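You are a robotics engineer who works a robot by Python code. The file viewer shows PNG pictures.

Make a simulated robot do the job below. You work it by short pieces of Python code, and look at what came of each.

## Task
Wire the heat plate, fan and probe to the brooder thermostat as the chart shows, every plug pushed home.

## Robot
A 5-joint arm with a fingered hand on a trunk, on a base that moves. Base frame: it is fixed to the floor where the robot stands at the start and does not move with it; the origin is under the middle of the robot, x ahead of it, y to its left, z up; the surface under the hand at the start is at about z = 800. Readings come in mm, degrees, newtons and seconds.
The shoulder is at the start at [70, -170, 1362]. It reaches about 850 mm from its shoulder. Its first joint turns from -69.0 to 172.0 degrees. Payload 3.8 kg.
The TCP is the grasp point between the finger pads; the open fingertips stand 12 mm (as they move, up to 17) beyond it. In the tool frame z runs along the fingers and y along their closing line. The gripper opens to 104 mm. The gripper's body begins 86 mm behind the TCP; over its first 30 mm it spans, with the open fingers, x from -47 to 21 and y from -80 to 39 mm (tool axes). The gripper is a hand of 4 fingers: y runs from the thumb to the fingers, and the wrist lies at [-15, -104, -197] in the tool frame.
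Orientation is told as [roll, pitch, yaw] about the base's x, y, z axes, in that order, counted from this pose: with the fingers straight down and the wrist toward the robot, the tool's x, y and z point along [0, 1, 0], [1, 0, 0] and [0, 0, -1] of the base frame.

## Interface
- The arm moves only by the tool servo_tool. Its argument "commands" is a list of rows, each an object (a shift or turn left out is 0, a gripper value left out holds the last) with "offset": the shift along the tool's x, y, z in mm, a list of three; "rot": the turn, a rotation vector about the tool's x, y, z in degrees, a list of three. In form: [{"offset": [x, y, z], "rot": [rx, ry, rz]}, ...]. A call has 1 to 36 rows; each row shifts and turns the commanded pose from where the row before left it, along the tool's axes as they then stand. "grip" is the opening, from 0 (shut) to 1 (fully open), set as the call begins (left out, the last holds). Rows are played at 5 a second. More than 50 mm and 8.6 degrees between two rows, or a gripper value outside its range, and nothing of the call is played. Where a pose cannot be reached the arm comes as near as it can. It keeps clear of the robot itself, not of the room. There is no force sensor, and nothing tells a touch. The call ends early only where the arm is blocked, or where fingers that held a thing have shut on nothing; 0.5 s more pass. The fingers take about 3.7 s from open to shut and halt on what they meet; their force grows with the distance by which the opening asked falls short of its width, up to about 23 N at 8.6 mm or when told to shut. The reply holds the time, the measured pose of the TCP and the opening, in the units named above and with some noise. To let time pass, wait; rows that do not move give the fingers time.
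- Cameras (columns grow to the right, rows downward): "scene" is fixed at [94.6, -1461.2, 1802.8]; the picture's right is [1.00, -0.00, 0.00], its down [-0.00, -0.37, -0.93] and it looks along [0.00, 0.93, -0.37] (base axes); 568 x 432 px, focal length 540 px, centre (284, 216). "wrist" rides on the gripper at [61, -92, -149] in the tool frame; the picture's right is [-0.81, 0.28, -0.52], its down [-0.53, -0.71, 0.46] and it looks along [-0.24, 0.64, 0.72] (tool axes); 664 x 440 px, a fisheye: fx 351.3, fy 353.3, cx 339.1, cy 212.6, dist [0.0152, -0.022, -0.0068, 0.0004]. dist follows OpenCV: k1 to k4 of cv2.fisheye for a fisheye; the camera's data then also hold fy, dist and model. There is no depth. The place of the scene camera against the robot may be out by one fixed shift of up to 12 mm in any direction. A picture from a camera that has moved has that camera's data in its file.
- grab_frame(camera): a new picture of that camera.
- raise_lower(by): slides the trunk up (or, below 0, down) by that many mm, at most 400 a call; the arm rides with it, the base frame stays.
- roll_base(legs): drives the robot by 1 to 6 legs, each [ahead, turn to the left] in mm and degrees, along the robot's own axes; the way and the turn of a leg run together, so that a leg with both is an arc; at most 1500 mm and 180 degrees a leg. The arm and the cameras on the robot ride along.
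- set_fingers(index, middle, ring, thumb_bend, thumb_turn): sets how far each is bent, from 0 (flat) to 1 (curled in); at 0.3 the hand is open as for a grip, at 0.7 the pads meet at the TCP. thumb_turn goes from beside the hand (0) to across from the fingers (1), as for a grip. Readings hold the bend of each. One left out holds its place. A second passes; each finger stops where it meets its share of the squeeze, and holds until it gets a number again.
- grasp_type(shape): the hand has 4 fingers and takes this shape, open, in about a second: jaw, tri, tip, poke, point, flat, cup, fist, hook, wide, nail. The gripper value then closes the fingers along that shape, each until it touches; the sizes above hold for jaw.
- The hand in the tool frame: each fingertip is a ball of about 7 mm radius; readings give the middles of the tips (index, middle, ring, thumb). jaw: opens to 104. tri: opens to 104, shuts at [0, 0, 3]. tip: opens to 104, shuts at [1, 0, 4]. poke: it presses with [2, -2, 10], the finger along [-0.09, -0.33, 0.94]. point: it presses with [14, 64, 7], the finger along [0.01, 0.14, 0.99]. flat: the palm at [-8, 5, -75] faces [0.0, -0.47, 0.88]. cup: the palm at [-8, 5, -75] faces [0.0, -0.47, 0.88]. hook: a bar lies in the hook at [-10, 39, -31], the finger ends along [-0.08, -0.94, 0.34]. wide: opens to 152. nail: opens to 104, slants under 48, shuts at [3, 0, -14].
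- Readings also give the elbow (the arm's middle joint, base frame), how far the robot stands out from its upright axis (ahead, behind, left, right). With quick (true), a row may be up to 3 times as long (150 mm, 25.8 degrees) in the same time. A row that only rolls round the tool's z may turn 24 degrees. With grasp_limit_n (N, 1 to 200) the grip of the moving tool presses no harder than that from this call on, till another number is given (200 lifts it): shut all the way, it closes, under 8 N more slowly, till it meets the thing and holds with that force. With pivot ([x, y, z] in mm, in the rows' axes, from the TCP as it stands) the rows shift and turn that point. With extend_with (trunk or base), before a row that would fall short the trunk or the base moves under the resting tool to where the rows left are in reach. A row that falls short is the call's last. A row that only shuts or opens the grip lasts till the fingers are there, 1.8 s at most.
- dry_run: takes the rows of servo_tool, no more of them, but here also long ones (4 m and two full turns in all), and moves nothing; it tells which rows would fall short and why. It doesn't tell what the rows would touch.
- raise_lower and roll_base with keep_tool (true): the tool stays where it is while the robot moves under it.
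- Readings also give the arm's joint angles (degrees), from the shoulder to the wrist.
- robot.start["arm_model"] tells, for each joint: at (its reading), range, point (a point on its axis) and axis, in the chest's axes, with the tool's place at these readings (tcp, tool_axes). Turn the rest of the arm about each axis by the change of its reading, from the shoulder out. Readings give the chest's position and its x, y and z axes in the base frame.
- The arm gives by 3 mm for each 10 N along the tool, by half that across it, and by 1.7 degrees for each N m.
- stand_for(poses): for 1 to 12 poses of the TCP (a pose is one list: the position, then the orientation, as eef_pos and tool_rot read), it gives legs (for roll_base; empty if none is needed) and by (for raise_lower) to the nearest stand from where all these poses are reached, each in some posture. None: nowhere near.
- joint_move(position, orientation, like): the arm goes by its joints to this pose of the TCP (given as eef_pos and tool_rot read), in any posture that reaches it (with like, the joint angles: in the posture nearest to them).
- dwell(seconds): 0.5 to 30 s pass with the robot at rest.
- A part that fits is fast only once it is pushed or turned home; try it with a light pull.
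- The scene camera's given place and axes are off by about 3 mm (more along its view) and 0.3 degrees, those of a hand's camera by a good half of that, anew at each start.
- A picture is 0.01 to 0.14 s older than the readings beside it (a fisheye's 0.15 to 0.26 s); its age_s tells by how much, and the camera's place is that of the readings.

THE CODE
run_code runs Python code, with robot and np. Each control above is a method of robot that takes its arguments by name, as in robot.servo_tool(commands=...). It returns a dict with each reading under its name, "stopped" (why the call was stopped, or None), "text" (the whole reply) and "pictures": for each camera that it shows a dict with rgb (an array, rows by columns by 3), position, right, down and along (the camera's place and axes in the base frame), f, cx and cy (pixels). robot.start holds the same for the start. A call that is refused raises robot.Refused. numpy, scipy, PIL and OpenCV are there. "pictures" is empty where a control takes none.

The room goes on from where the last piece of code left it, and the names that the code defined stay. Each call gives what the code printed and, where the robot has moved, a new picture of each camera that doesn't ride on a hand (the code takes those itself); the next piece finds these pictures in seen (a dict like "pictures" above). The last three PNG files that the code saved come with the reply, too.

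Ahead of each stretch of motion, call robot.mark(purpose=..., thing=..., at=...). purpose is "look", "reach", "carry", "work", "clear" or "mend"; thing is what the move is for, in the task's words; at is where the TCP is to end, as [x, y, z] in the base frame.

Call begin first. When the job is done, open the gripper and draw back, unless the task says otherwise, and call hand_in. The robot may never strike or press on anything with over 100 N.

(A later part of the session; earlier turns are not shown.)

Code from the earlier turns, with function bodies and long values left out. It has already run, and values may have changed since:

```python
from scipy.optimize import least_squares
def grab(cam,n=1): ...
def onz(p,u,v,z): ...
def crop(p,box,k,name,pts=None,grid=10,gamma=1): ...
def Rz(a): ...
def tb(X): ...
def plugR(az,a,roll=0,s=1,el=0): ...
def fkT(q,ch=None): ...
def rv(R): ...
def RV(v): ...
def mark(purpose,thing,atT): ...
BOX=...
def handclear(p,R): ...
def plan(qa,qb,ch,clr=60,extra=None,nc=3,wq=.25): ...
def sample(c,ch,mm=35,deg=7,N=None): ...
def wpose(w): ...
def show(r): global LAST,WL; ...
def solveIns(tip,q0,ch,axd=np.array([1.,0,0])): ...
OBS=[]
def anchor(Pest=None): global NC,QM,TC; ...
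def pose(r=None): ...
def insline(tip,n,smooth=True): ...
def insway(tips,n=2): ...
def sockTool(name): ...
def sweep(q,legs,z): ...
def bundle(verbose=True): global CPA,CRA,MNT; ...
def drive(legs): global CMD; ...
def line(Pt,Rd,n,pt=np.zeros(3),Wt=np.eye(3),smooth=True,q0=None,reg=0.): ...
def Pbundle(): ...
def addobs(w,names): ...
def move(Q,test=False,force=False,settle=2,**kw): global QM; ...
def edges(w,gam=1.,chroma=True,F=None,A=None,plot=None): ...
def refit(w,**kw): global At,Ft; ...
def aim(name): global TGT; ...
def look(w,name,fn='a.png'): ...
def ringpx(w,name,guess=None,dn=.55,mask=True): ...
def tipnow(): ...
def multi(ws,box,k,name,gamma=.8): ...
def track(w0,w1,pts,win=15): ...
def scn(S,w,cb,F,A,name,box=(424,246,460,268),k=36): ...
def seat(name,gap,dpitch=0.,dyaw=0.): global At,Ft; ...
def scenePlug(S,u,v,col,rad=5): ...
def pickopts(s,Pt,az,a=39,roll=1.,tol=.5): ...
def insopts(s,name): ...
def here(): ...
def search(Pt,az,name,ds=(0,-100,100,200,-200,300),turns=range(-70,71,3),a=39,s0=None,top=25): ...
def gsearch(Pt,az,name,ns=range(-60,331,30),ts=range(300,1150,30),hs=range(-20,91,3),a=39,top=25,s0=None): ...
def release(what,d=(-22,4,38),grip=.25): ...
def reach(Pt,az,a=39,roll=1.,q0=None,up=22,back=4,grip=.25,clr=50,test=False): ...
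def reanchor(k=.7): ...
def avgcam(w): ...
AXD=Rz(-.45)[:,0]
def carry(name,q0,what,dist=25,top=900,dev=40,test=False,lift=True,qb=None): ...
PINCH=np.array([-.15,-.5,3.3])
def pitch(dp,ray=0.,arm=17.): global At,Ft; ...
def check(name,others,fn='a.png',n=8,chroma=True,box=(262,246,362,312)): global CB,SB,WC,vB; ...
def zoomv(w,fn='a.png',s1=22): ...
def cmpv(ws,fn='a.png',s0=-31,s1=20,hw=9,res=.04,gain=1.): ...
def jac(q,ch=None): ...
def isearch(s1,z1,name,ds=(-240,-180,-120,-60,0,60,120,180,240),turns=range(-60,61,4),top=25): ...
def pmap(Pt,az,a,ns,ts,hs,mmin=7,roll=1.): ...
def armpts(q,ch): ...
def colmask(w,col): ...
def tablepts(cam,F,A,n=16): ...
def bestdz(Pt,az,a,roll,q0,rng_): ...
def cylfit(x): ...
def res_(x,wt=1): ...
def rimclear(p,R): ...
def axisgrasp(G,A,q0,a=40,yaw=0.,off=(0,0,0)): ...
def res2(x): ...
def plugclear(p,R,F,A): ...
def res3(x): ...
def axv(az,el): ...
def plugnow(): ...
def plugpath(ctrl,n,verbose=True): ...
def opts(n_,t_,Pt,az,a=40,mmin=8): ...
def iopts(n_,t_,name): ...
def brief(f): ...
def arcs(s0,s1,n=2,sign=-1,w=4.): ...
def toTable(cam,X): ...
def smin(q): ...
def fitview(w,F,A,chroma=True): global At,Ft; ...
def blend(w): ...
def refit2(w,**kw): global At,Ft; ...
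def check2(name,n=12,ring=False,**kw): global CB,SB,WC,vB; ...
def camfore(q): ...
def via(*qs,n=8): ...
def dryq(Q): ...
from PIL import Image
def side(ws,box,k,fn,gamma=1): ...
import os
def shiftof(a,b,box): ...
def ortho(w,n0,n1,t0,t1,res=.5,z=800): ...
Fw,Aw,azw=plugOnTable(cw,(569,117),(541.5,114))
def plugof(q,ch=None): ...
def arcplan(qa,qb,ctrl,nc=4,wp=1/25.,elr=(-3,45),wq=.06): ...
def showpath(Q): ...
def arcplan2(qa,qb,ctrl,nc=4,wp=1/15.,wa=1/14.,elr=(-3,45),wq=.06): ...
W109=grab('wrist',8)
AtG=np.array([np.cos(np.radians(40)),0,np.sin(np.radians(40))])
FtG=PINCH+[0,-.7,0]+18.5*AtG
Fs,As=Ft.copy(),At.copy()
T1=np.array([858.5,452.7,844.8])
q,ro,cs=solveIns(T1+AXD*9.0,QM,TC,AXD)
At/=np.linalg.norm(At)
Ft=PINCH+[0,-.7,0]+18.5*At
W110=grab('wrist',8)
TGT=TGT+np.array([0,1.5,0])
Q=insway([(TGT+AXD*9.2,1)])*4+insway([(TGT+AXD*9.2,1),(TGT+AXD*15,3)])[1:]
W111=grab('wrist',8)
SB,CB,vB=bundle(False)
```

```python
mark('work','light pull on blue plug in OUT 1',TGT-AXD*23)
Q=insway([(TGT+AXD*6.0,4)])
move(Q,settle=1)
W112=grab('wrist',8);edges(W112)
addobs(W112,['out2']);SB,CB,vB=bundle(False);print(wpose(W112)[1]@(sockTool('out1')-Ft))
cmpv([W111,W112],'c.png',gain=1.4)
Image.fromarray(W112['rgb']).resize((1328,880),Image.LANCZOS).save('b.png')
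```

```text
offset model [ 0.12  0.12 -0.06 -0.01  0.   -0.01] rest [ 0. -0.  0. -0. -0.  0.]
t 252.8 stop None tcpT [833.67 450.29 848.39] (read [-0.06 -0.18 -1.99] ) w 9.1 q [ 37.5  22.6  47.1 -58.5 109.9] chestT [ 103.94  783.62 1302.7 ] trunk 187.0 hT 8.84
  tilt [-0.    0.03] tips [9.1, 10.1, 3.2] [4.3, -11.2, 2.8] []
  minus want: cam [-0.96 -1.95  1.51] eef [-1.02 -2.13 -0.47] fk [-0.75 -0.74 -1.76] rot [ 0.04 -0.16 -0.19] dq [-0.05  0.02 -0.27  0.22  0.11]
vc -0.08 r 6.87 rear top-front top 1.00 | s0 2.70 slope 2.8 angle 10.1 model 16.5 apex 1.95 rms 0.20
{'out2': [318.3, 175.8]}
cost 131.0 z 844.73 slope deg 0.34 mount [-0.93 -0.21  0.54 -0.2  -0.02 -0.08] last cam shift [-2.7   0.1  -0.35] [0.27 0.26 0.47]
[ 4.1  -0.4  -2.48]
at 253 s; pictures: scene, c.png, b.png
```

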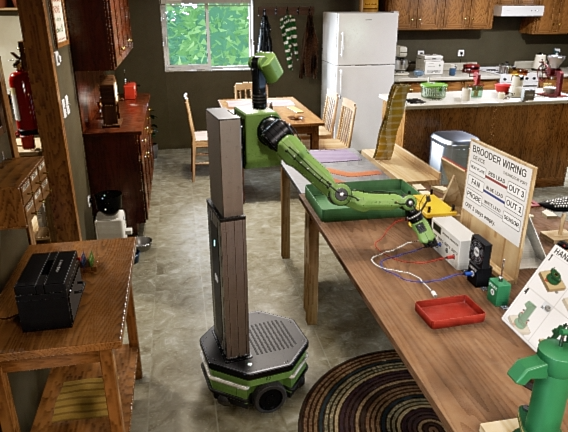

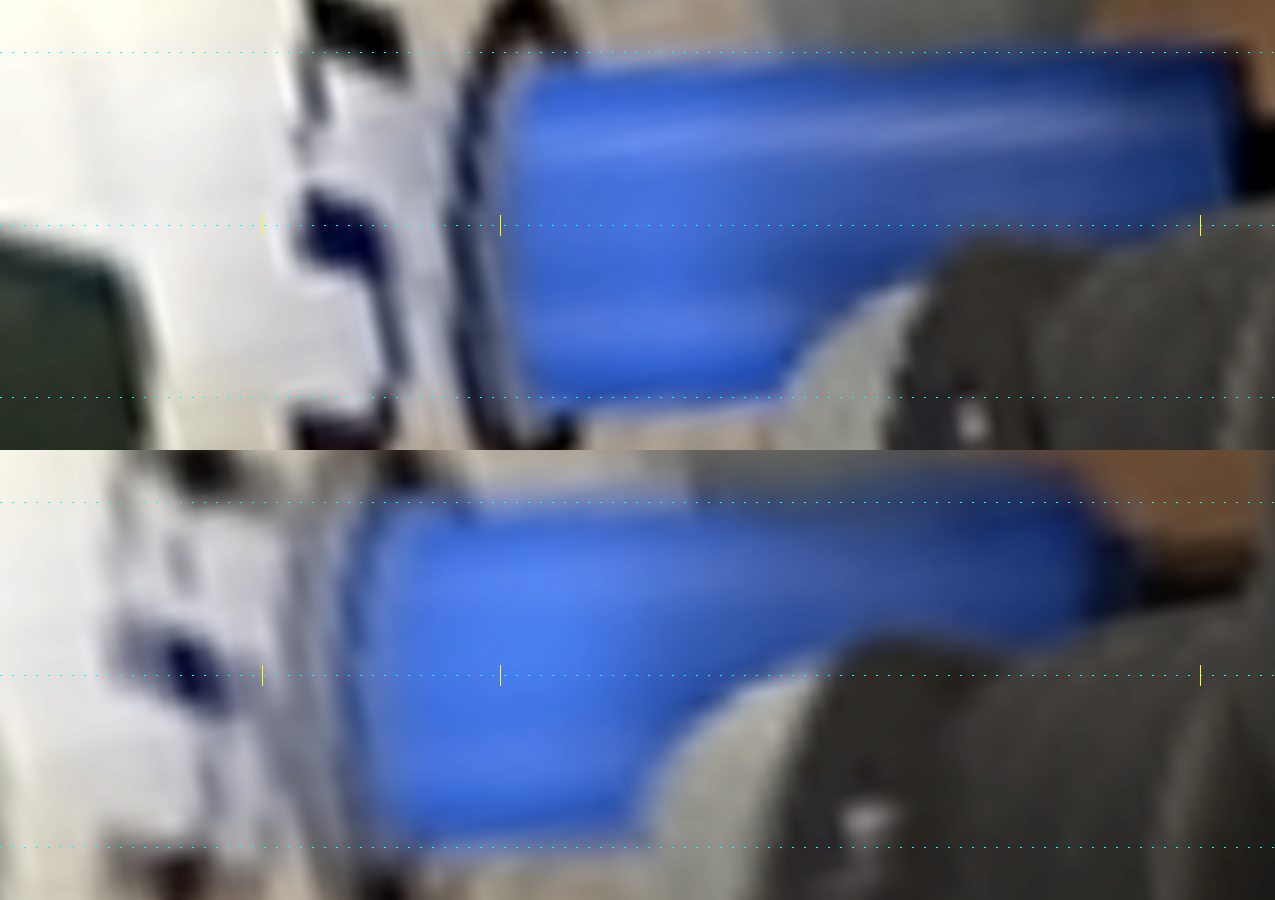

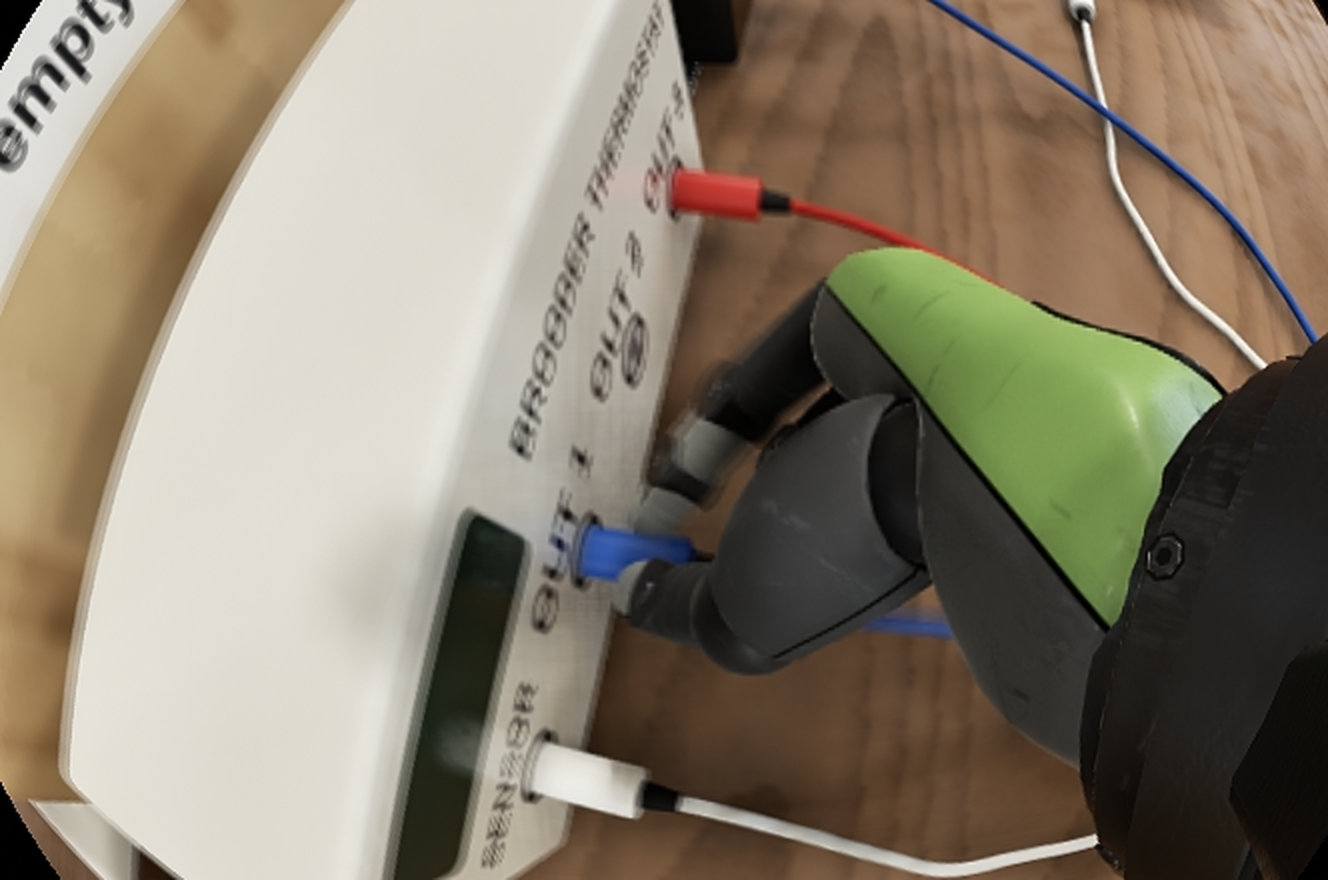

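```python
OBS.pop();SB,CB,vB=bundle(False)
ws=[grab('wrist',1) for i in range(3)]
W113=grab('wrist',6);edges(W113)
print([wpose(w)[0] for w in ws],wpose(W113)[0])
r=robot.grab_frame(camera='wrist');print(r['text'][:900])
cmpv([W111,W113],'c.png',gain=1.4)
side([W111,W113],(270,190,400,345),5,'a.png',.7);os.remove('t.png')
```

```text
cost 124.7 z 844.77 slope deg 0.34 mount [-0.94 -0.19  0.49 -0.2  -0.02 -0.08] last cam shift [-0.59  0.61 -0.17] [0.26 0.26 0.48]
vc 0.42 r 6.88 rear top-front top -0.06 | s0 2.50 slope -0.5 angle 12.1 model 16.5 apex 1.98 rms 0.07
[array([835.95, 450.67, 849.42]), array([835.95, 450.67, 849.42]), array([835.95, 450.67, 849.42])] [835.95 450.67 849.42]
taken
at 253 s; pictures: c.png, a.png
```

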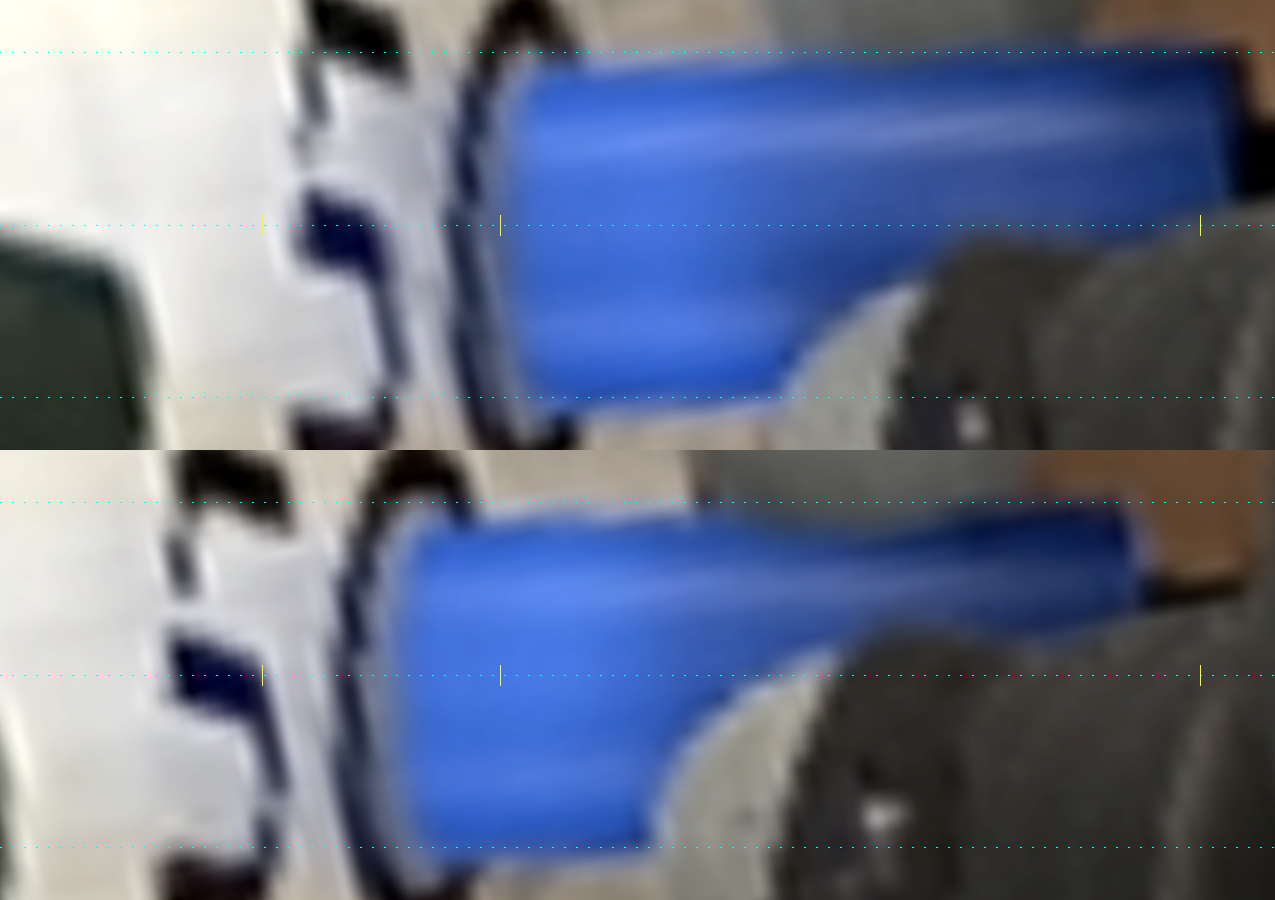

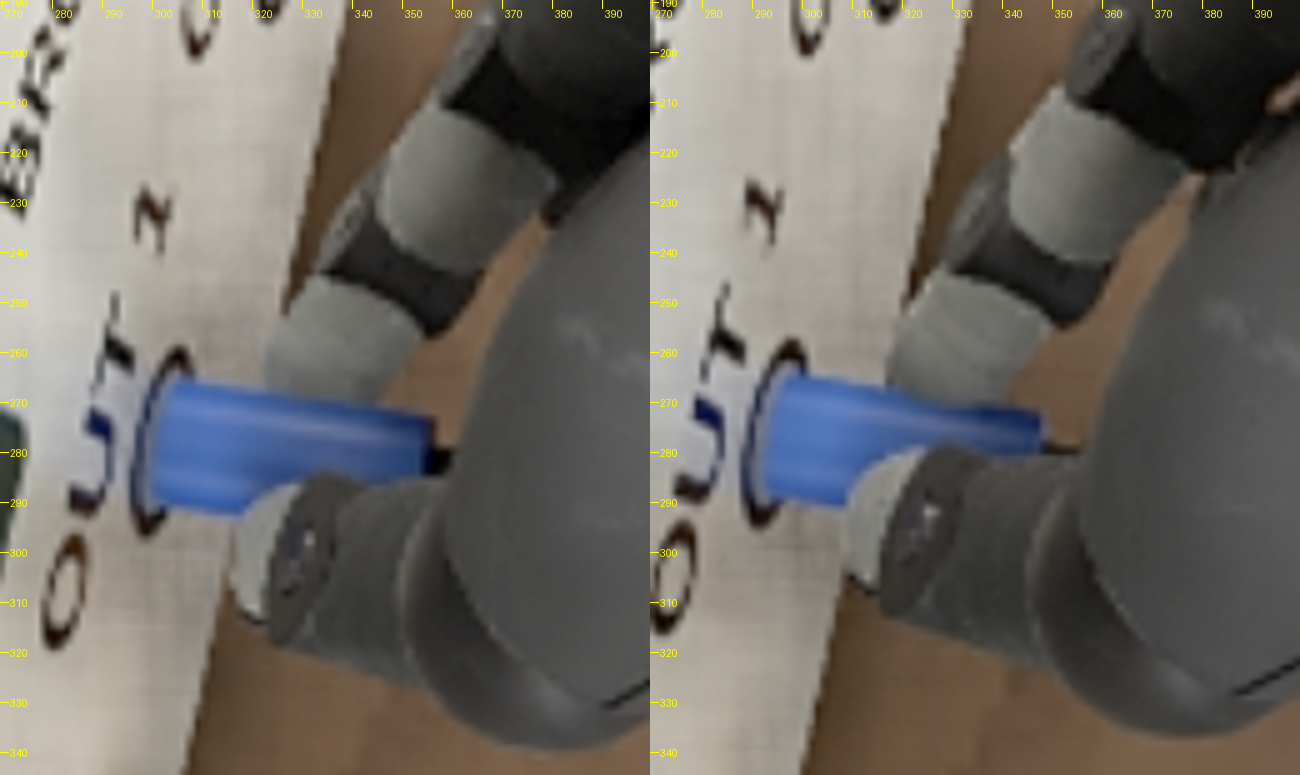

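```python
print(BOX);print(here());print(LAST['text'])
print(robot.start['arm_model'])
```

```text
[(856, 945, 296, 548, 925), (856, 930, 145, 230, 975), (856, 910, 15, 80, 895), (875, 895, 38, 58, 972), (856, 1000, 595, 870, 955), (570, 778, -72, 70, 832), (1000, 1060, 130, 560, 1275), (430, 900, 885, 1200, 870), (480, 720, -760, -500, 1250), (835, 1100, -470, -55, 1050), (433, 1500, -760, 1300, 800)]
[103.34 784.92   8.87]
t: 252.8
eef_pos: [728.2, 606.0, 846.4]
tool_rot: [35.2, 23.6, -81.1]
gripper_width: 9.1
shape: tip
bend: [0.67, 1.0, 1.0, 0.67, 1.0]
fingertips: [[9.1, 10.1, 3.2], [-7.6, -2.0, -59.7], [-26.5, -3.6, -65.6], [4.3, -11.2, 2.8]]
joint angles: [37.5, 22.6, 0.0, 47.1, 0.0, -58.5, 109.9]
elbow: [316.8, 607.0, 1072.1]
joints allow a turn about the tool's z of: [0.0, 0.0]
trunk travel left (down, up): [-753.0, 187.0]
robot x, y, heading: [-54.5, 788.7, 20.1]
stands out: [690.0, 272.0, 309.0, 501.0]
chest position: [-53.0, 788.7, 1302.7]
chest axes: [[0.9382, 0.346, 0.0], [-0.346, 0.9382, 0.0006], [0.0002, -0.0005, 1.0]]
{'at': [-52.99, 133.13, 0.0, 113.54, 0.0, -23.53, 133.13], 'range': [[-66.0, 170.0], [-23.0, 147.0], [0.0, 0.0], [2.0, 144.0], [0.0, 0.0], [-115.0, 115.0], [-172.0, 172.0]], 'point': [[69.9, -100.1, 0.1], [69.9, -169.3, 0.1], [125.5, -243.6, 42.0], [273.1, -417.0, 116.2], [325.4, -410.4, 36.7], [389.7, -354.3, -136.1], [422.8, -354.3, -180.1]], 'axis': [[0.0, -1.0, 0.0002], [-0.602, 0.0002, 0.7985], [0.0, 0.0, 0.0], [0.5827, 0.6838, 0.4392], [0.0, 0.0, 0.0], [0.5827, 0.6838, 0.4392], [0.6019, -0.0001, -0.7986]], 'slides': [False, False, False, False, False, False, False], 'tcp': [494.2, -339.3, -333.4], 'tool_axes': [[-0.0001, 1.0, -0.0002], [1.0, 0.0001, 0.0001], [0.0001, -0.0002, -1.0]]}
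at 253 s; pictures: none, as the robot has not moved
```

```python
import time
S=grab('scene',8)
print([tb(onz(S,u,v,0)).round(0).tolist() for u,v in [(297,405),(305,382),(325,365),(360,353),(395,349),(305,430),(311,322)]])
Pw=Fw-18*Aw;Pw[2]=806.4;print(Pw,azw)
t0=time.time()
PM={}
for a in (32,36,40):
    PM[a]=pmap(Pw,-94,a,range(210,351,20),range(300,1001,25),range(-30,121,3),mmin=6)
    print(a,len(PM[a]),time.time()-t0)
for a in PM:
    f=PM[a]
    for n_ in sorted(set(f[:,0])):
        g=f[f[:,0]==n_]
        print(a,n_,'t',g[:,1].min(),g[:,1].max(),'h',g[:,2].min(),g[:,2].max(),'z',g[:,3].min(),g[:,3].max(),'best',g[g[:,-1].argmax()].round(0)[1:])
```

```text
[[274.0, 561.0, -0.0], [351.0, 717.0, 0.0], [488.0, 830.0, 0.0], [704.0, 893.0, 0.0], [907.0, 889.0, -0.0], [274.0, 396.0, 0.0], [515.0, 1245.0, 0.0]]
[678.9  137.85 806.4 ] -93.5731427916871
32 118 2.9267189502716064
36 126 5.825592279434204
40 119 8.613278865814209
32 210.0 t 325.0 425.0 h 24.0 27.0 z 1370.0 1380.0 best [ 425.   24. 1370.   32.   28.   22.   34. -108. -160.    7.]
32 230.0 t 300.0 775.0 h 18.0 27.0 z 1140.0 1400.0 best [ 300.   27. 1400.   32.   30.   12.   29. -106. -148.    9.]
32 250.0 t 300.0 775.0 h 15.0 27.0 z 1180.0 1420.0 best [ 325.   27. 1420.   32.   26.   14.   31. -104. -150.   11.]
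32 270.0 t 300.0 825.0 h 12.0 27.0 z 1110.0 1440.0 best [ 450.   21. 1420.   32.   21.   20.   34. -101. -159.   13.]
32 290.0 t 300.0 850.0 h 9.0 27.0 z 1110.0 1450.0 best [ 450.   21. 1440.   32.   20.   19.   32.  -98. -158.   12.]
32 310.0 t 300.0 825.0 h 6.0 27.0 z 1180.0 1470.0 best [ 375.   24. 1460.   32.   17.   14.   36.  -99. -151.   16.]
32 330.0 t 300.0 850.0 h 6.0 27.0 z 1130.0 1480.0 best [ 350.   24. 1470.   32.   15.   11.   38.  -99. -148.   16.]
32 350.0 t 300.0 875.0 h 3.0 27.0 z 1130.0 1480.0 best [ 425.   21. 1480.   32.   12.   15.   37.  -95. -153.   17.]
36 210.0 t 325.0 525.0 h 24.0 30.0 z 1350.0 1380.0 best [ 500.   24. 1350.   36.   27.   29.   33. -107. -163.    8.]
36 230.0 t 325.0 800.0 h 18.0 30.0 z 1110.0 1400.0 best [ 475.   24. 1380.   36.   25.   25.   31. -104. -160.   11.]
36 250.0 t 300.0 550.0 h 21.0 30.0 z 1370.0 1420.0 best [ 475.   24. 1400.   36.   23.   24.   31. -102. -159.   11.]
36 270.0 t 300.0 825.0 h 15.0 30.0 z 1120.0 1430.0 best [ 450.   24. 1420.   36.   20.   21.   33. -101. -156.   13.]
36 290.0 t 300.0 850.0 h 12.0 30.0 z 1130.0 1450.0 best [ 500.   21. 1420.   36.   17.   23.   35. -100. -159.   13.]
36 310.0 t 300.0 850.0 h 9.0 30.0 z 1160.0 1460.0 best [ 425.   24. 1450.   36.   15.   17.   36.  -99. -151.   16.]
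36 330.0 t 300.0 875.0 h 6.0 30.0 z 1100.0 1480.0 best [ 475.   21. 1450.   36.   12.   20.   39.  -98. -155.   17.]
36 350.0 t 300.0 900.0 h 6.0 30.0 z 1100.0 1480.0 best [ 475.   21. 1460.   36.    9.   19.   41.  -98. -154.   17.]
40 210.0 t 350.0 525.0 h 27.0 33.0 z 1350.0 1380.0 best [ 500.   27. 1350.   40.   25.   30.   32. -106. -160.    9.]
40 230.0 t 400.0 575.0 h 24.0 30.0 z 1340.0 1390.0 best [ 550.   24. 1350.   40.   23.   32.   33. -104. -164.    8.]
40 250.0 t 300.0 575.0 h 21.0 33.0 z 1340.0 1410.0 best [ 400.   30. 1410.   40.   22.   21.   31. -104. -149.   11.]
40 270.0 t 350.0 825.0 h 15.0 30.0 z 1120.0 1430.0 best [ 525.   24. 1400.   40.   19.   27.   31.  -99. -159.   11.]
40 290.0 t 300.0 850.0 h 12.0 33.0 z 1130.0 1440.0 best [ 500.   24. 1420.   40.   17.   24.   33.  -99. -155.   13.]
40 310.0 t 350.0 600.0 h 18.0 30.0 z 1380.0 1460.0 best [ 500.   24. 1430.   40.   13.   24.   37.  -99. -154.   16.]
40 330.0 t 300.0 875.0 h 9.0 33.0 z 1100.0 1470.0 best [ 475.   24. 1450.   40.   12.   20.   36.  -98. -151.   16.]
40 350.0 t 300.0 900.0 h 6.0 33.0 z 1110.0 1480.0 best [ 475.   24. 1460.   40.    9.   20.   38.  -97. -150.   18.]
at 253 s; pictures: none, as the robot has not moved
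```

```python
def chT(s,z,pitch_=0.,roll_=0.):
    RC=Rz(s[2])@RV([roll_,-pitch_,0]);return np.r_[s[:2],1.]+RC[:,2]*(z-1),RC
def pickfree(ch,Pt,az,q0=(28,58,34,-101,164),roll=1.):
    """pinch at Pt, closing line level and square to the plug; the lean a is free"""
    y=plugR(az,40,roll)[:,1]
    def f(q):
        p,R=fkT(q,ch);return np.r_[p+R@PINCH-Pt,(R[:,1]-y)*200]
    s=least_squares(f,np.array(q0,float));R=fkT(s.x,ch)[1]
    return s.x,np.degrees(np.arcsin(R[:,2]@axv(az,0))),s.cost
res=[]
t0=time.time()
for n_ in (270,290,310,330):
    for t_ in (700,730,760,790,820,850):
        for h in (3,6,9,12,15,18):
            for z in (1080,1130,1180,1230):
                q,a,cs=pickfree(chT((n_,t_,h),z,0,-.5),Pw,-94)
                if cs<1e-3 and 30<a<44 and q[2]>15: res.append([n_,t_,h,z,a,*q,min(q[3]+115,172-q[4])])
res=np.array(res);print(time.time()-t0)
np.set_printoptions(precision=1)
print(res[np.argsort(-res[:,-1])[:45]])
np.set_printoptions(precision=2)
```

```text
3.2292699813842773
[[ 310.   850.     9.  1130.    35.2   32.7   57.9   35.1 -103.6  156.8   11.4]
 [ 310.   790.     6.  1230.    30.2   31.    47.    34.1 -101.   162.4    9.6]
 [ 290.   820.    12.  1180.    36.7   30.5   54.5   30.   -99.1  163.5    8.5]
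 [ 330.   790.     3.  1230.    31.6   26.8   45.5   43.  -104.8  163.8    8.2]
 [ 330.   820.     3.  1180.    31.    30.6   50.    42.5 -106.9  158.1    8.1]
 [ 330.   850.     6.  1130.    41.    25.1   56.3   47.3 -107.9  162.6    7.1]
 [ 270.   790.    12.  1180.    36.2   30.    52.3   35.8 -104.7  165.3    6.7]
 [ 290.   850.    12.  1080.    43.4   27.7   62.    42.8 -108.8  161.5    6.2]
 [ 290.   820.     9.  1130.    35.3   31.5   55.7   41.6 -109.5  159.3    5.5]
 [ 330.   850.     9.  1180.    42.6   23.4   54.7   36.8  -98.4  167.4    4.6]
 [ 290.   790.     9.  1180.    38.5   25.3   50.8   45.4 -108.8  167.7    4.3]
 [ 310.   820.     9.  1180.    41.4   23.4   52.8   42.4 -104.1  168.4    3.6]
 [ 290.   790.    12.  1230.    36.6   28.2   49.8   29.1  -96.8  168.5    3.5]
 [ 310.   790.     6.  1180.    38.5   23.1   49.5   51.8 -111.7  167.7    3.3]
 [ 330.   820.     6.  1180.    41.8   20.8   51.6   49.2 -107.1  168.8    3.2]
 [ 270.   760.    12.  1230.    35.2   28.7   47.7   33.6 -101.8  169.5    2.5]
 [ 270.   760.     9.  1180.    34.7   28.3   48.7   46.7 -112.8  166.4    2.2]
 [ 310.   820.     6.  1130.    37.5   27.4   54.2   50.  -112.8  161.4    2.2]
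 [ 330.   760.     3.  1230.    35.4   20.4   43.7   54.9 -111.4  169.9    2.1]
 [ 290.   730.     6.  1230.    33.    24.6   42.6   50.8 -112.6  169.9    2.1]
 [ 270.   730.     9.  1230.    33.4   26.9   44.    44.3 -109.6  170.3    1.7]
 [ 270.   820.    12.  1080.    36.5   33.3   60.3   42.8 -113.4  157.1    1.6]
 [ 270.   790.     9.  1130.    30.9   34.8   53.6   42.6 -113.7  157.6    1.3]
 [ 330.   820.     9.  1230.    40.8   22.3   50.1   35.2  -96.3  170.8    1.2]
 [ 310.   760.     6.  1230.    36.4   21.9   44.8   49.6 -109.1  170.9    1.1]
 [ 330.   790.     3.  1180.    37.5   21.9   48.3   56.9 -114.1  166.7    0.9]
 [ 270.   790.    12.  1130.    44.    23.4   55.2   50.5 -114.1  169.6    0.9]
 [ 290.   760.     9.  1230.    36.7   24.3   46.1   43.  -106.1  171.1    0.9]
 [ 310.   790.     9.  1230.    39.4   22.5   48.1   40.2 -101.7  171.5    0.5]
 [ 330.   790.     6.  1230.    39.4   19.9   47.    47.2 -104.8  171.7    0.3]
 [ 310.   730.     3.  1230.    31.8   23.1   41.3   56.  -115.   168.8   -0. ]
 [ 330.   820.     3.  1130.    37.2   25.9   53.    55.5 -115.3  160.9   -0.3]
 [ 290.   760.     6.  1180.    34.5   26.1   47.3   53.  -115.7  166.2   -0.7]
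 [ 290.   760.     9.  1180.    42.4   19.6   49.1   56.1 -115.4  173.6   -1.6]
 [ 330.   730.     3.  1230.    36.6   16.9   41.9   63.  -116.8  173.4   -1.8]
 [ 290.   790.     9.  1130.    43.8   21.6   54.    56.6 -116.9  169.5   -1.9]
 [ 290.   820.     9.  1080.    41.    27.5   58.8   52.8 -117.   161.2   -2. ]
 [ 270.   760.    12.  1180.    43.    21.4   50.3   50.1 -112.6  174.    -2. ]
 [ 290.   790.     6.  1130.    32.9   30.9   52.    51.  -117.1  159.4   -2.1]
 [ 310.   760.     6.  1180.    41.1   18.5   47.9   61.1 -117.7  172.5   -2.7]
 [ 270.   700.     9.  1230.    35.6   22.6   42.    53.7 -115.6  174.7   -2.7]
 [ 310.   730.     6.  1230.    38.2   17.9   43.1   58.4 -114.8  175.    -3. ]
 [ 290.   700.     6.  1230.    34.3   21.1   40.6   59.  -118.   173.6   -3. ]
 [ 310.   760.     3.  1180.    33.5   24.9   45.9   58.  -118.   165.1   -3. ]
 [ 270.   730.     9.  1180.    38.    23.3   46.8   56.8 -118.9  171.6   -3.9]]
at 253 s; pictures: none, as the robot has not moved
```

```python
from scipy.optimize import minimize
def bestz(s,a0,roll_=-.5,pitch_=0.,az=-94):
    q=(30,56,32,-101,160);o=[]
    for z in range(1040,1300,10):
        q_,a,cs=pickfree(chT(s,z,pitch_,roll_),Pw,az,q)
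        if cs<1e-3 and q_[2]>5: o.append((abs(a-a0),z,round(a,1),q_.round(1)))
    o.sort(key=lambda x:x[0]);return o[0][1:] if o else None
for s in [(300,821,12),(310,823,12),(320,824,11),(310,840,12),(310,860,12),(320,850,11),(320,870,11),(325,880,10),(320,860,12),(310,850,13),(300,850,14),(320,850,13)]:
    print(s,bestz(np.array(s,float),38.5))
print()
s=np.array([315,855,11.5])
for d in [(0,0,0),(8,0,0),(-8,0,0),(0,8,0),(0,-8,0),(0,0,1.5),(0,0,-1.5)]: print(d,bestz(s+d,38.5))
print(bestz(s,38.5,0,0),bestz(s,38.5,0,.8),bestz(s,38.5,-1,0),bestz(s,38.5,az=-96),bestz(s,38.5,az=-92))
```

```text
(300, 821, 12) (1200, np.float64(38.8), array([ 27.9,  53.3,  29.4, -96.5, 166.6]))
(310, 823, 12) (1210, np.float64(42.3), array([ 23.6,  52.6,  32. , -96. , 170.8]))
(320, 824, 11) (1230, np.float64(37.1), array([ 28.3,  51.7,  24.2, -91.2, 166.4]))
(310, 840, 12) (1180, np.float64(43.7), array([ 23.8,  55.3,  33.6, -97.5, 169.1]))
(310, 860, 12) (1140, np.float64(44.0), array([ 25.5,  58.9,  34.3, -99.1, 165.5]))
(320, 850, 11) (1180, np.float64(42.0), array([ 25.3,  55.6,  31.6, -95.9, 166.7]))
(320, 870, 11) (1130, np.float64(45.7), array([ 23.9,  59.6,  37. , -99.8, 165.9]))
(325, 880, 10) (1110, np.float64(42.4), array([  27.8,   61.2,   35.9, -100.6,  160.4]))
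(320, 860, 12) (1170, np.float64(42.0), array([ 26.7,  57.4,  28.2, -94. , 165.2]))
(310, 850, 13) (1170, np.float64(44.8), array([ 23.9,  56.9,  31.4, -96. , 168.9]))
(300, 850, 14) (1150, np.float64(46.8), array([ 23. ,  58.4,  33.7, -98.3, 169.6]))
(320, 850, 13) (1190, np.float64(45.6), array([ 22.4,  55.7,  29.6, -93.2, 171. ]))

(0, 0, 0) (1160, np.float64(43.5), array([ 24.9,  57.2,  33.6, -97.7, 166.6]))
(8, 0, 0) (1180, np.float64(43.4), array([ 24.4,  56.1,  30.8, -94.7, 167.7]))
(-8, 0, 0) (1140, np.float64(41.5), array([  27.6,   58.5,   34. , -100. ,  163.3]))
(0, 8, 0) (1140, np.float64(44.8), array([ 24.5,  58.8,  35.5, -99.2, 166.1]))
(0, -8, 0) (1180, np.float64(41.2), array([ 26.4,  55.7,  30.3, -95.7, 166.1]))
(0, 0, 1.5) (1170, np.float64(46.0), array([ 22.8,  57.2,  31.5, -95.3, 169.8]))
(0, 0, -1.5) (1150, np.float64(37.5), array([ 30.6,  57.5,  31.6, -99.1, 159.8]))
(1190, np.float64(40.3), array([ 27. ,  55.7,  28.9, -94.6, 165.7])) (1150, np.float64(41.4), array([  26.1,   57.6,   36.1, -101.6,  164.7])) (1130, np.float64(45.2), array([ 24.6,  59. ,  36.1, -99.9, 165.8])) (1140, np.float64(43.4), array([  26.4,   58.5,   34.5, -101. ,  166. ])) (1180, np.float64(42.1), array([ 25. ,  56.1,  30.9, -93.8, 165.6]))
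at 253 s; pictures: none, as the robot has not moved
```

```python
def pickz(s,a,az=-94,roll_=-.5,pitch_=0.,roll=1.,chf=None,Pt=None):
    Rd=plugR(az,a,roll);Pt=Pw if Pt is None else Pt
    def f(x):
        p,R=fkT(x[:5],chf(x[5]*5) if chf else chT(s,x[5]*5,pitch_,roll_));return np.r_[p+R@PINCH-Pt,rv(R@Rd.T)*3]
    r=least_squares(f,np.array([28,56,32,-98,163,0 if chf else 1170/5]));return round(r.x[5]*5),r.x[:5].round(1),round(np.sqrt(2*r.cost)/3,2)
for s in [(300,821,12),(310,822,10),(320,822,9),(325,822,8),(310,840,11),(310,860,11),(320,850,10),(320,850,9),(320,870,10),(325,880,10),(325,860,8.5),(330,860,8)]:
    print(s,[pickz(np.array(s,float),a) for a in (36,39)])
s=np.array([322,855,9.])
for d in [(0,0,0),(8,0,0),(-8,0,0),(0,8,0),(0,-8,0),(0,0,1.5),(0,0,-1.5)]: print(d,pickz(s+d,38))
print(pickz(s,38,roll_=0),pickz(s,38,roll_=0,pitch_=.8),pickz(s,38,roll_=-1),pickz(s,38,az=-96),pickz(s,38,az=-92))
z,q,_=pickz(s,38);ch=chT(s,z,0,-.5);print(armpts(q,ch),handclear(*fkT(q,ch)))
```

```text
(300, 821, 12) [(1203, array([ 30.8,  53.5,  25.3, -94.8, 163.9]), np.float64(0.0)), (1200, array([ 27.6,  53.3,  29.8, -96.7, 166.8]), np.float64(0.0))]
(310, 822, 10) [(1208, array([ 29.4,  52.2,  29.2, -96.3, 164.2]), np.float64(0.0)), (1201, array([ 26.2,  52.3,  34. , -98.6, 167. ]), np.float64(0.0))]
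(320, 822, 9) [(1220, array([ 28.3,  51. ,  29.6, -95.4, 165. ]), np.float64(0.0)), (1213, array([ 25.1,  51.2,  34.7, -97.9, 167.7]), np.float64(0.0))]
(325, 822, 8) [(1222, array([ 27.5,  50.5,  31.7, -96.4, 165.1]), np.float64(0.0)), (1212, array([ 24.3,  50.8,  37.1, -99.1, 167.7]), np.float64(0.0))]
(310, 840, 11) [(1182, array([ 31.3,  55.5,  26.6, -95.6, 161.3]), np.float64(0.0)), (1180, array([ 28.2,  55.2,  30.5, -97. , 164.3]), np.float64(0.0))]
(310, 860, 11) [(1130, array([ 33.3,  59.8,  29.6, -99.6, 156.7]), np.float64(0.0)), (1132, array([  30.3,   59.3,   32.4, -100. ,  159.8]), np.float64(0.0))]
(320, 850, 10) [(1176, array([ 31.2,  55.9,  27.3, -95.5, 160.2]), np.float64(0.0)), (1175, array([ 28.1,  55.7,  31.1, -96.8, 163.2]), np.float64(0.0))]
(320, 850, 9) [(1166, array([ 30.9,  55.9,  31. , -98.4, 159.7]), np.float64(0.0)), (1163, array([ 27.9,  55.8,  35. , -99.9, 162.6]), np.float64(0.0))]
(320, 870, 10) [(1120, array([  33.3,   60.5,   30.7, -100. ,  155.3]), np.float64(0.0)), (1124, array([  30.3,   60. ,   33.3, -100.2,  158.6]), np.float64(0.0))]
(325, 880, 10) [(1101, array([  34.1,   62.4,   30.9, -100.7,  153.3]), np.float64(0.0)), (1109, array([  31.1,   61.5,   32.8, -100.1,  156.8]), np.float64(0.0))]
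(325, 860, 8.5) [(1150, array([ 31.4,  57.2,  32.1, -99.4, 157.9]), np.float64(0.0)), (1147, array([  28.5,   57.1,   35.8, -100.6,  160.9]), np.float64(0.0))]
(330, 860, 8) [(1159, array([ 30.9,  56.5,  31.9, -98.5, 158.5]), np.float64(0.0)), (1156, array([ 27.9,  56.4,  35.7, -99.8, 161.4]), np.float64(0.0))]
(0, 0, 0) (1159, array([ 29.2,  56.5,  33.2, -99.1, 160.9]), np.float64(0.0))
(8, 0, 0) (1181, array([ 28.6,  55.3,  30.1, -95.7, 162.2]), np.float64(0.0))
(-8, 0, 0) (1129, array([  30.1,   58.1,   37.1, -103.4,  159.1]), np.float64(0.0))
(0, 8, 0) (1137, array([  30.2,   58.2,   34.2, -100.6,  159. ]), np.float64(0.0))
(0, -8, 0) (1177, array([ 28.4,  54.9,  32.6, -98. , 162.6]), np.float64(0.0))
(0, 0, 1.5) (1175, array([ 29.7,  56.4,  27.6, -94.8, 161.8]), np.float64(0.0))
(0, 0, -1.5) (1132, array([  29.2,   57.2,   39.8, -104.6,  159.3]), np.float64(0.0))
(1185, array([ 28. ,  54.9,  32.7, -97.7, 163.1]), np.float64(0.0)) (1136, array([  28.5,   57.4,   39.5, -105.2,  160.4]), np.float64(0.0)) (1128, array([  30.6,   58.3,   34.3, -101.1,  158.4]), np.float64(0.0)) (1136, array([  30.5,   57.9,   34.9, -103. ,  160.5]), np.float64(0.0)) (1177, array([ 28. ,  55.3,  32.1, -95.8, 161.1]), np.float64(0.0))
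[[ 405.12  777.05 1159.93]
 [ 415.96  708.71 1160.55]
 [ 576.3   446.13 1014.03]
 [ 789.18  265.4   957.46]
 [ 754.85  240.65  922.24]] [-4.81 33.35 -4.42 45.36 60.71 30.98 47.45]
at 253 s; pictures: none, as the robot has not moved
```

```python
sP=np.array([320,848,10.])
zP,qP,_=pickz(sP,37,Pt=Pw+[0,3,6]);print(zP,qP)
legs=arcs(here(),sP,2,sign=1)
P,R=pose()
Q0_=[QM]+line(P+[-20,3,32],R,4,reg=.6)
c=plan(Q0_[-1],qP,TC,clr=70)
Q2=list(sample(c,TC,mm=34,deg=5.5))
showpath(Q0_+Q2);print(len(Q2),dryq((Q0_+Q2)[:36]))
print(sweep(qP,legs,1302))
```

```text
1193 [ 29.7  54.9  28.1 -95.3 162.2]
[[111.7, 14.1], [114.4, -13.0]] 126 [319.96 847.83   9.97]
  end q [ 33.45  23.75  61.53 -71.28 110.13] pos err [ 0.01 -0.   -0.  ] rot err [-1.56  2.29 -0.46]
[838. 454. 845.  -0.   0.] [ 38.  23.  47. -59. 110.] clear 8.0 elbow [ 431.  532. 1070.] step 0.0 0.0 1.21
[834. 455. 851.  -1.  -1.] [ 37.  23.  51. -62. 110.] clear 12.0 elbow [ 427.  530. 1067.] step 8.0 0.6 1.3
[828. 456. 861.  -1.  -1.] [ 35.  23.  55. -65. 110.] clear 18.0 elbow [ 421.  527. 1063.] step 11.0 0.8 1.41
[822. 457. 870.  -1.  -2.] [ 34.  24.  59. -69. 110.] clear 24.0 elbow [ 416.  525. 1059.] step 11.0 0.8 1.5
[818. 457. 877.  -1.  -2.] [ 33.  24.  62. -71. 110.] clear 28.0 elbow [ 414.  523. 1058.] step 8.0 0.5 1.55
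[813. 448. 879.  -2.  -3.] [ 33.  25.  62. -73. 111.] clear 33.0 elbow [ 413.  518. 1059.] step 11.0 1.8 1.54
[803. 429. 883.  -5.  -5.] [ 33.  26.  63. -76. 112.] clear 43.0 elbow [ 412.  510. 1062.] step 21.0 3.6 1.52
[788. 402. 887. -10.  -7.] [ 33.  28.  63. -80. 115.] clear 58.0 elbow [ 411.  498. 1067.] step 31.0 5.3 1.49
[772. 376. 889. -15.  -9.] [ 33.  30.  62. -84. 117.] clear 74.0 elbow [ 409.  488. 1071.] step 30.0 5.3 1.45
[756. 351. 889. -21. -11.] [ 33.  32.  61. -86. 120.] clear 77.0 elbow [ 406.  478. 1076.] step 29.0 5.3 1.42
[739. 327. 888. -26. -12.] [ 33.  34.  60. -88. 123.] clear 76.0 elbow [ 404.  468. 1080.] step 29.0 5.3 1.38
[722. 303. 886. -31. -13.] [ 33.  36.  58. -90. 126.] clear 75.0 elbow [ 401.  460. 1084.] step 29.0 5.3 1.35
[704. 279. 884. -37. -13.] [ 33.  37.  56. -91. 129.] clear 73.0 elbow [ 399.  451. 1088.] step 29.0 5.3 1.31
[686. 256. 883. -42. -13.] [ 32.  39.  54. -92. 132.] clear 71.0 elbow [ 396.  443. 1093.] step 29.0 5.3 1.28
[666. 234. 882. -48. -13.] [ 32.  40.  52. -93. 135.] clear 70.0 elbow [ 394.  436. 1097.] step 30.0 5.3 1.25
[646. 212. 882. -53. -13.] [ 32.  42.  49. -94. 138.] clear 70.0 elbow [ 391.  428. 1102.] step 30.0 5.3 1.22
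[624. 190. 883. -58. -12.] [ 32.  44.  47. -94. 141.] clear 71.0 elbow [ 388.  421. 1107.] step 30.0 5.3 1.2
[602. 170. 885. -64. -11.] [ 32.  45.  45. -95. 144.] clear 74.0 elbow [ 385.  413. 1112.] step 30.0 5.3 1.19
[579. 150. 889. -69. -10.] [ 31.  47.  42. -96. 147.] clear 77.0 elbow [ 382.  406. 1118.] step 30.0 5.3 1.19
[555. 131. 893. -74.  -8.] [ 31.  48.  40. -96. 150.] clear 77.0 elbow [ 378.  399. 1123.] step 30.0 5.3 1.2
[530. 113. 898. -79.  -7.] [ 31.  50.  37. -97. 153.] clear 78.0 elbow [ 375.  392. 1129.] step 31.0 5.3 1.21
[505.  95. 904. -84.  -5.] [ 31.  52.  34. -97. 156.] clear 90.0 elbow [ 371.  385. 1135.] step 31.0 5.3 1.23
[478.  78. 909. -89.  -2.] [ 30.  53.  31. -96. 159.] clear 97.0 elbow [ 367.  378. 1140.] step 32.0 5.3 1.25
[459.  67. 912. -92.  -0.] [ 30.  54.  29. -96. 161.] clear 100.0 elbow [ 364.  374. 1144.] step 22.0 3.6 1.26
[450.  62. 913. -93.   0.] [ 30.  55.  28. -95. 162.] clear 101.0 elbow [ 363.  372. 1146.] step 11.0 1.8 1.27
20 ('ok', array([-0.11,  3.07, -2.73]))
[[472.  77. 921. 106.]
 [507.  91. 921.  97.]
 [542. 106. 921.  85.]
 [576. 122. 921.  88.]
 [610. 139. 921.  98.]
 [644. 157. 921. 106.]
 [676. 177. 921. 106.]
 [709. 197. 921.  97.]
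 [704. 189. 921.  99.]
 [699. 180. 921. 102.]
 [694. 172. 921.  99.]
 [689. 164. 921.  94.]
 [684. 156. 921.  91.]
 [678. 148. 921.  88.]
 [672. 141. 921.  86.]
 [666. 133. 921.  85.]]
at 253 s; pictures: scene
```

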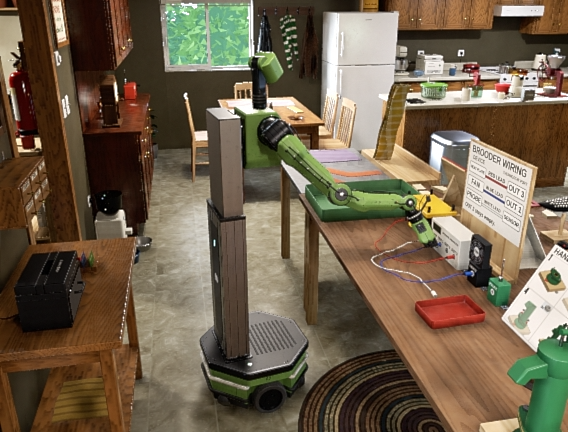

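```python
mark('clear','blue plug in OUT 1',fkT(Q0_[-1],TC)[0])
move(Q0_,grip=.26,settle=0)
W114=grab('wrist',4)
d=dryq(Q2);print(d)
if d[0]=='ok':
    mark('reach','free plug of the white lead',Pw)
    move(Q2,settle=0)
    W115=grab('wrist',4)
    Image.fromarray(W115['rgb']).resize((1328,880),Image.LANCZOS).save('b.png')
crop(W114,(200,80,440,440),3,'a.png',grid=0,gamma=.8)
```

```text
offset model [ 0.13  0.15 -0.07 -0.01  0.   -0.01] rest [ 0. -0.  0. -0. -0.  0.]
t 255.3 stop None tcpT [811.88 453.67 879.63] (read [ 2.05 -0.51 -0.63] ) w 27.9 q [ 33.4  23.8  61.3 -71.  110.1] chestT [ 103.72  784.07 1302.7 ] trunk 187.0 hT 8.87
  tilt [0.   0.01] tips [0.0, 21.0, 4.7] [1.0, -21.5, 2.7] []
  minus want: cam [-2.75 -1.57  0.75] eef [-0.7  -2.08  0.13] fk [-0.23 -0.95 -1.31] rot [-0.13  0.07 -0.04] dq [-0.05  0.05 -0.23  0.29 -0.03]
('ok', array([-0.97,  0.17,  1.02]))
  offset model [ 0.15  0.21 -0.07 -0.01  0.   -0.01] rest [ 0. -0.  0. -0. -0.  0.]
t 259.8 stop None tcpT [448.33  64.42 914.38] (read [-0.65  1.09 -0.18] ) w 27.9 q [ 29.9  54.8  27.4 -94.5 162.1] chestT [ 103.9   783.93 1302.7 ] trunk 187.0 hT 8.87
  tilt [0.   0.02] tips [0.0, 21.0, 4.7] [1.0, -21.5, 2.7] []
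  minus want: cam [-0.32 -0.77 -1.27] eef [-0.97  0.32 -1.45] fk [-0.17 -0.6  -2.7 ] rot [ 0.13 -0.29  0.14] dq [ 0.2 -0.1 -0.7  0.8 -0.1]
at 260 s; pictures: scene, b.png, a.png
```

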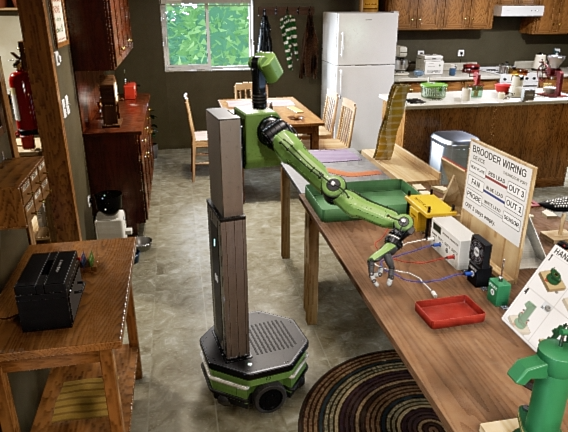

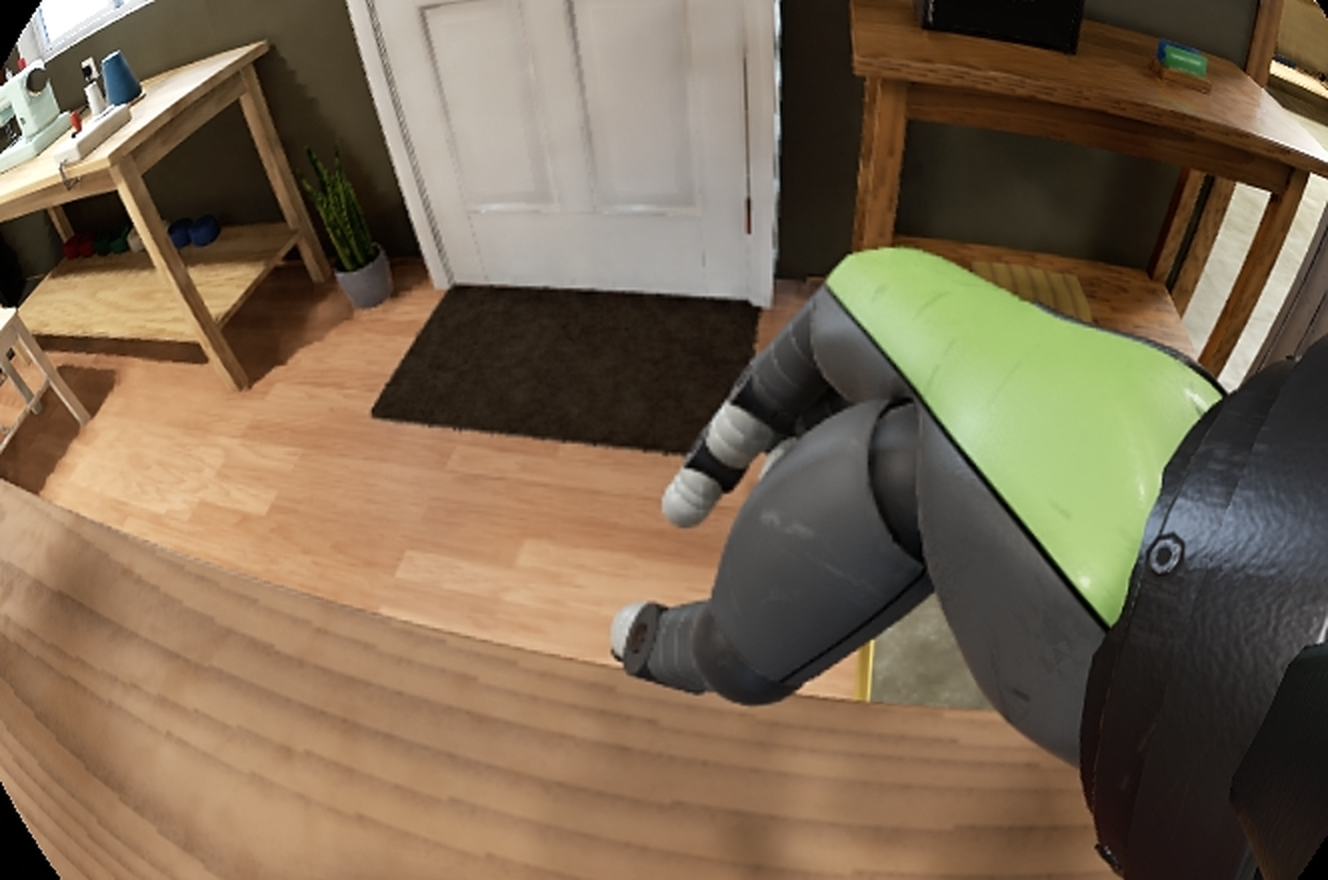

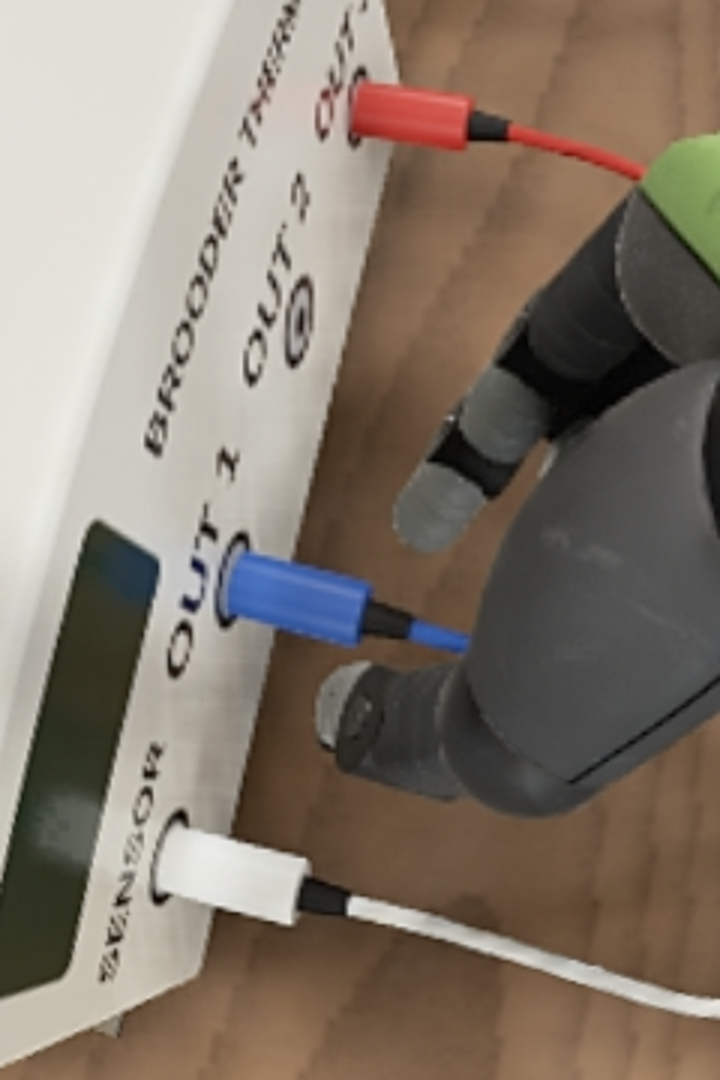

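```python
drive(legs)
print(here())
W116=grab('wrist',3);W116=grab('wrist',6)
Image.fromarray(W116['rgb']).resize((1328,880),Image.LANCZOS).save('b.png')
```

```text
t 262.4 stop None tcpT [668.47 142.42 919.33] (read [ 1.26  0.32 -0.23] ) w 27.9 q [ 28.7  54.2  29.9 -96.8 163. ] chestT [ 299.66  845.65 1305.3 ] trunk 185.0 hT 10.04
  base [ 318.85  847.99 1301.48] tilt [ 0.82 -0.02]
[318.85 847.99  10.03]
at 262 s; pictures: scene, b.png
```

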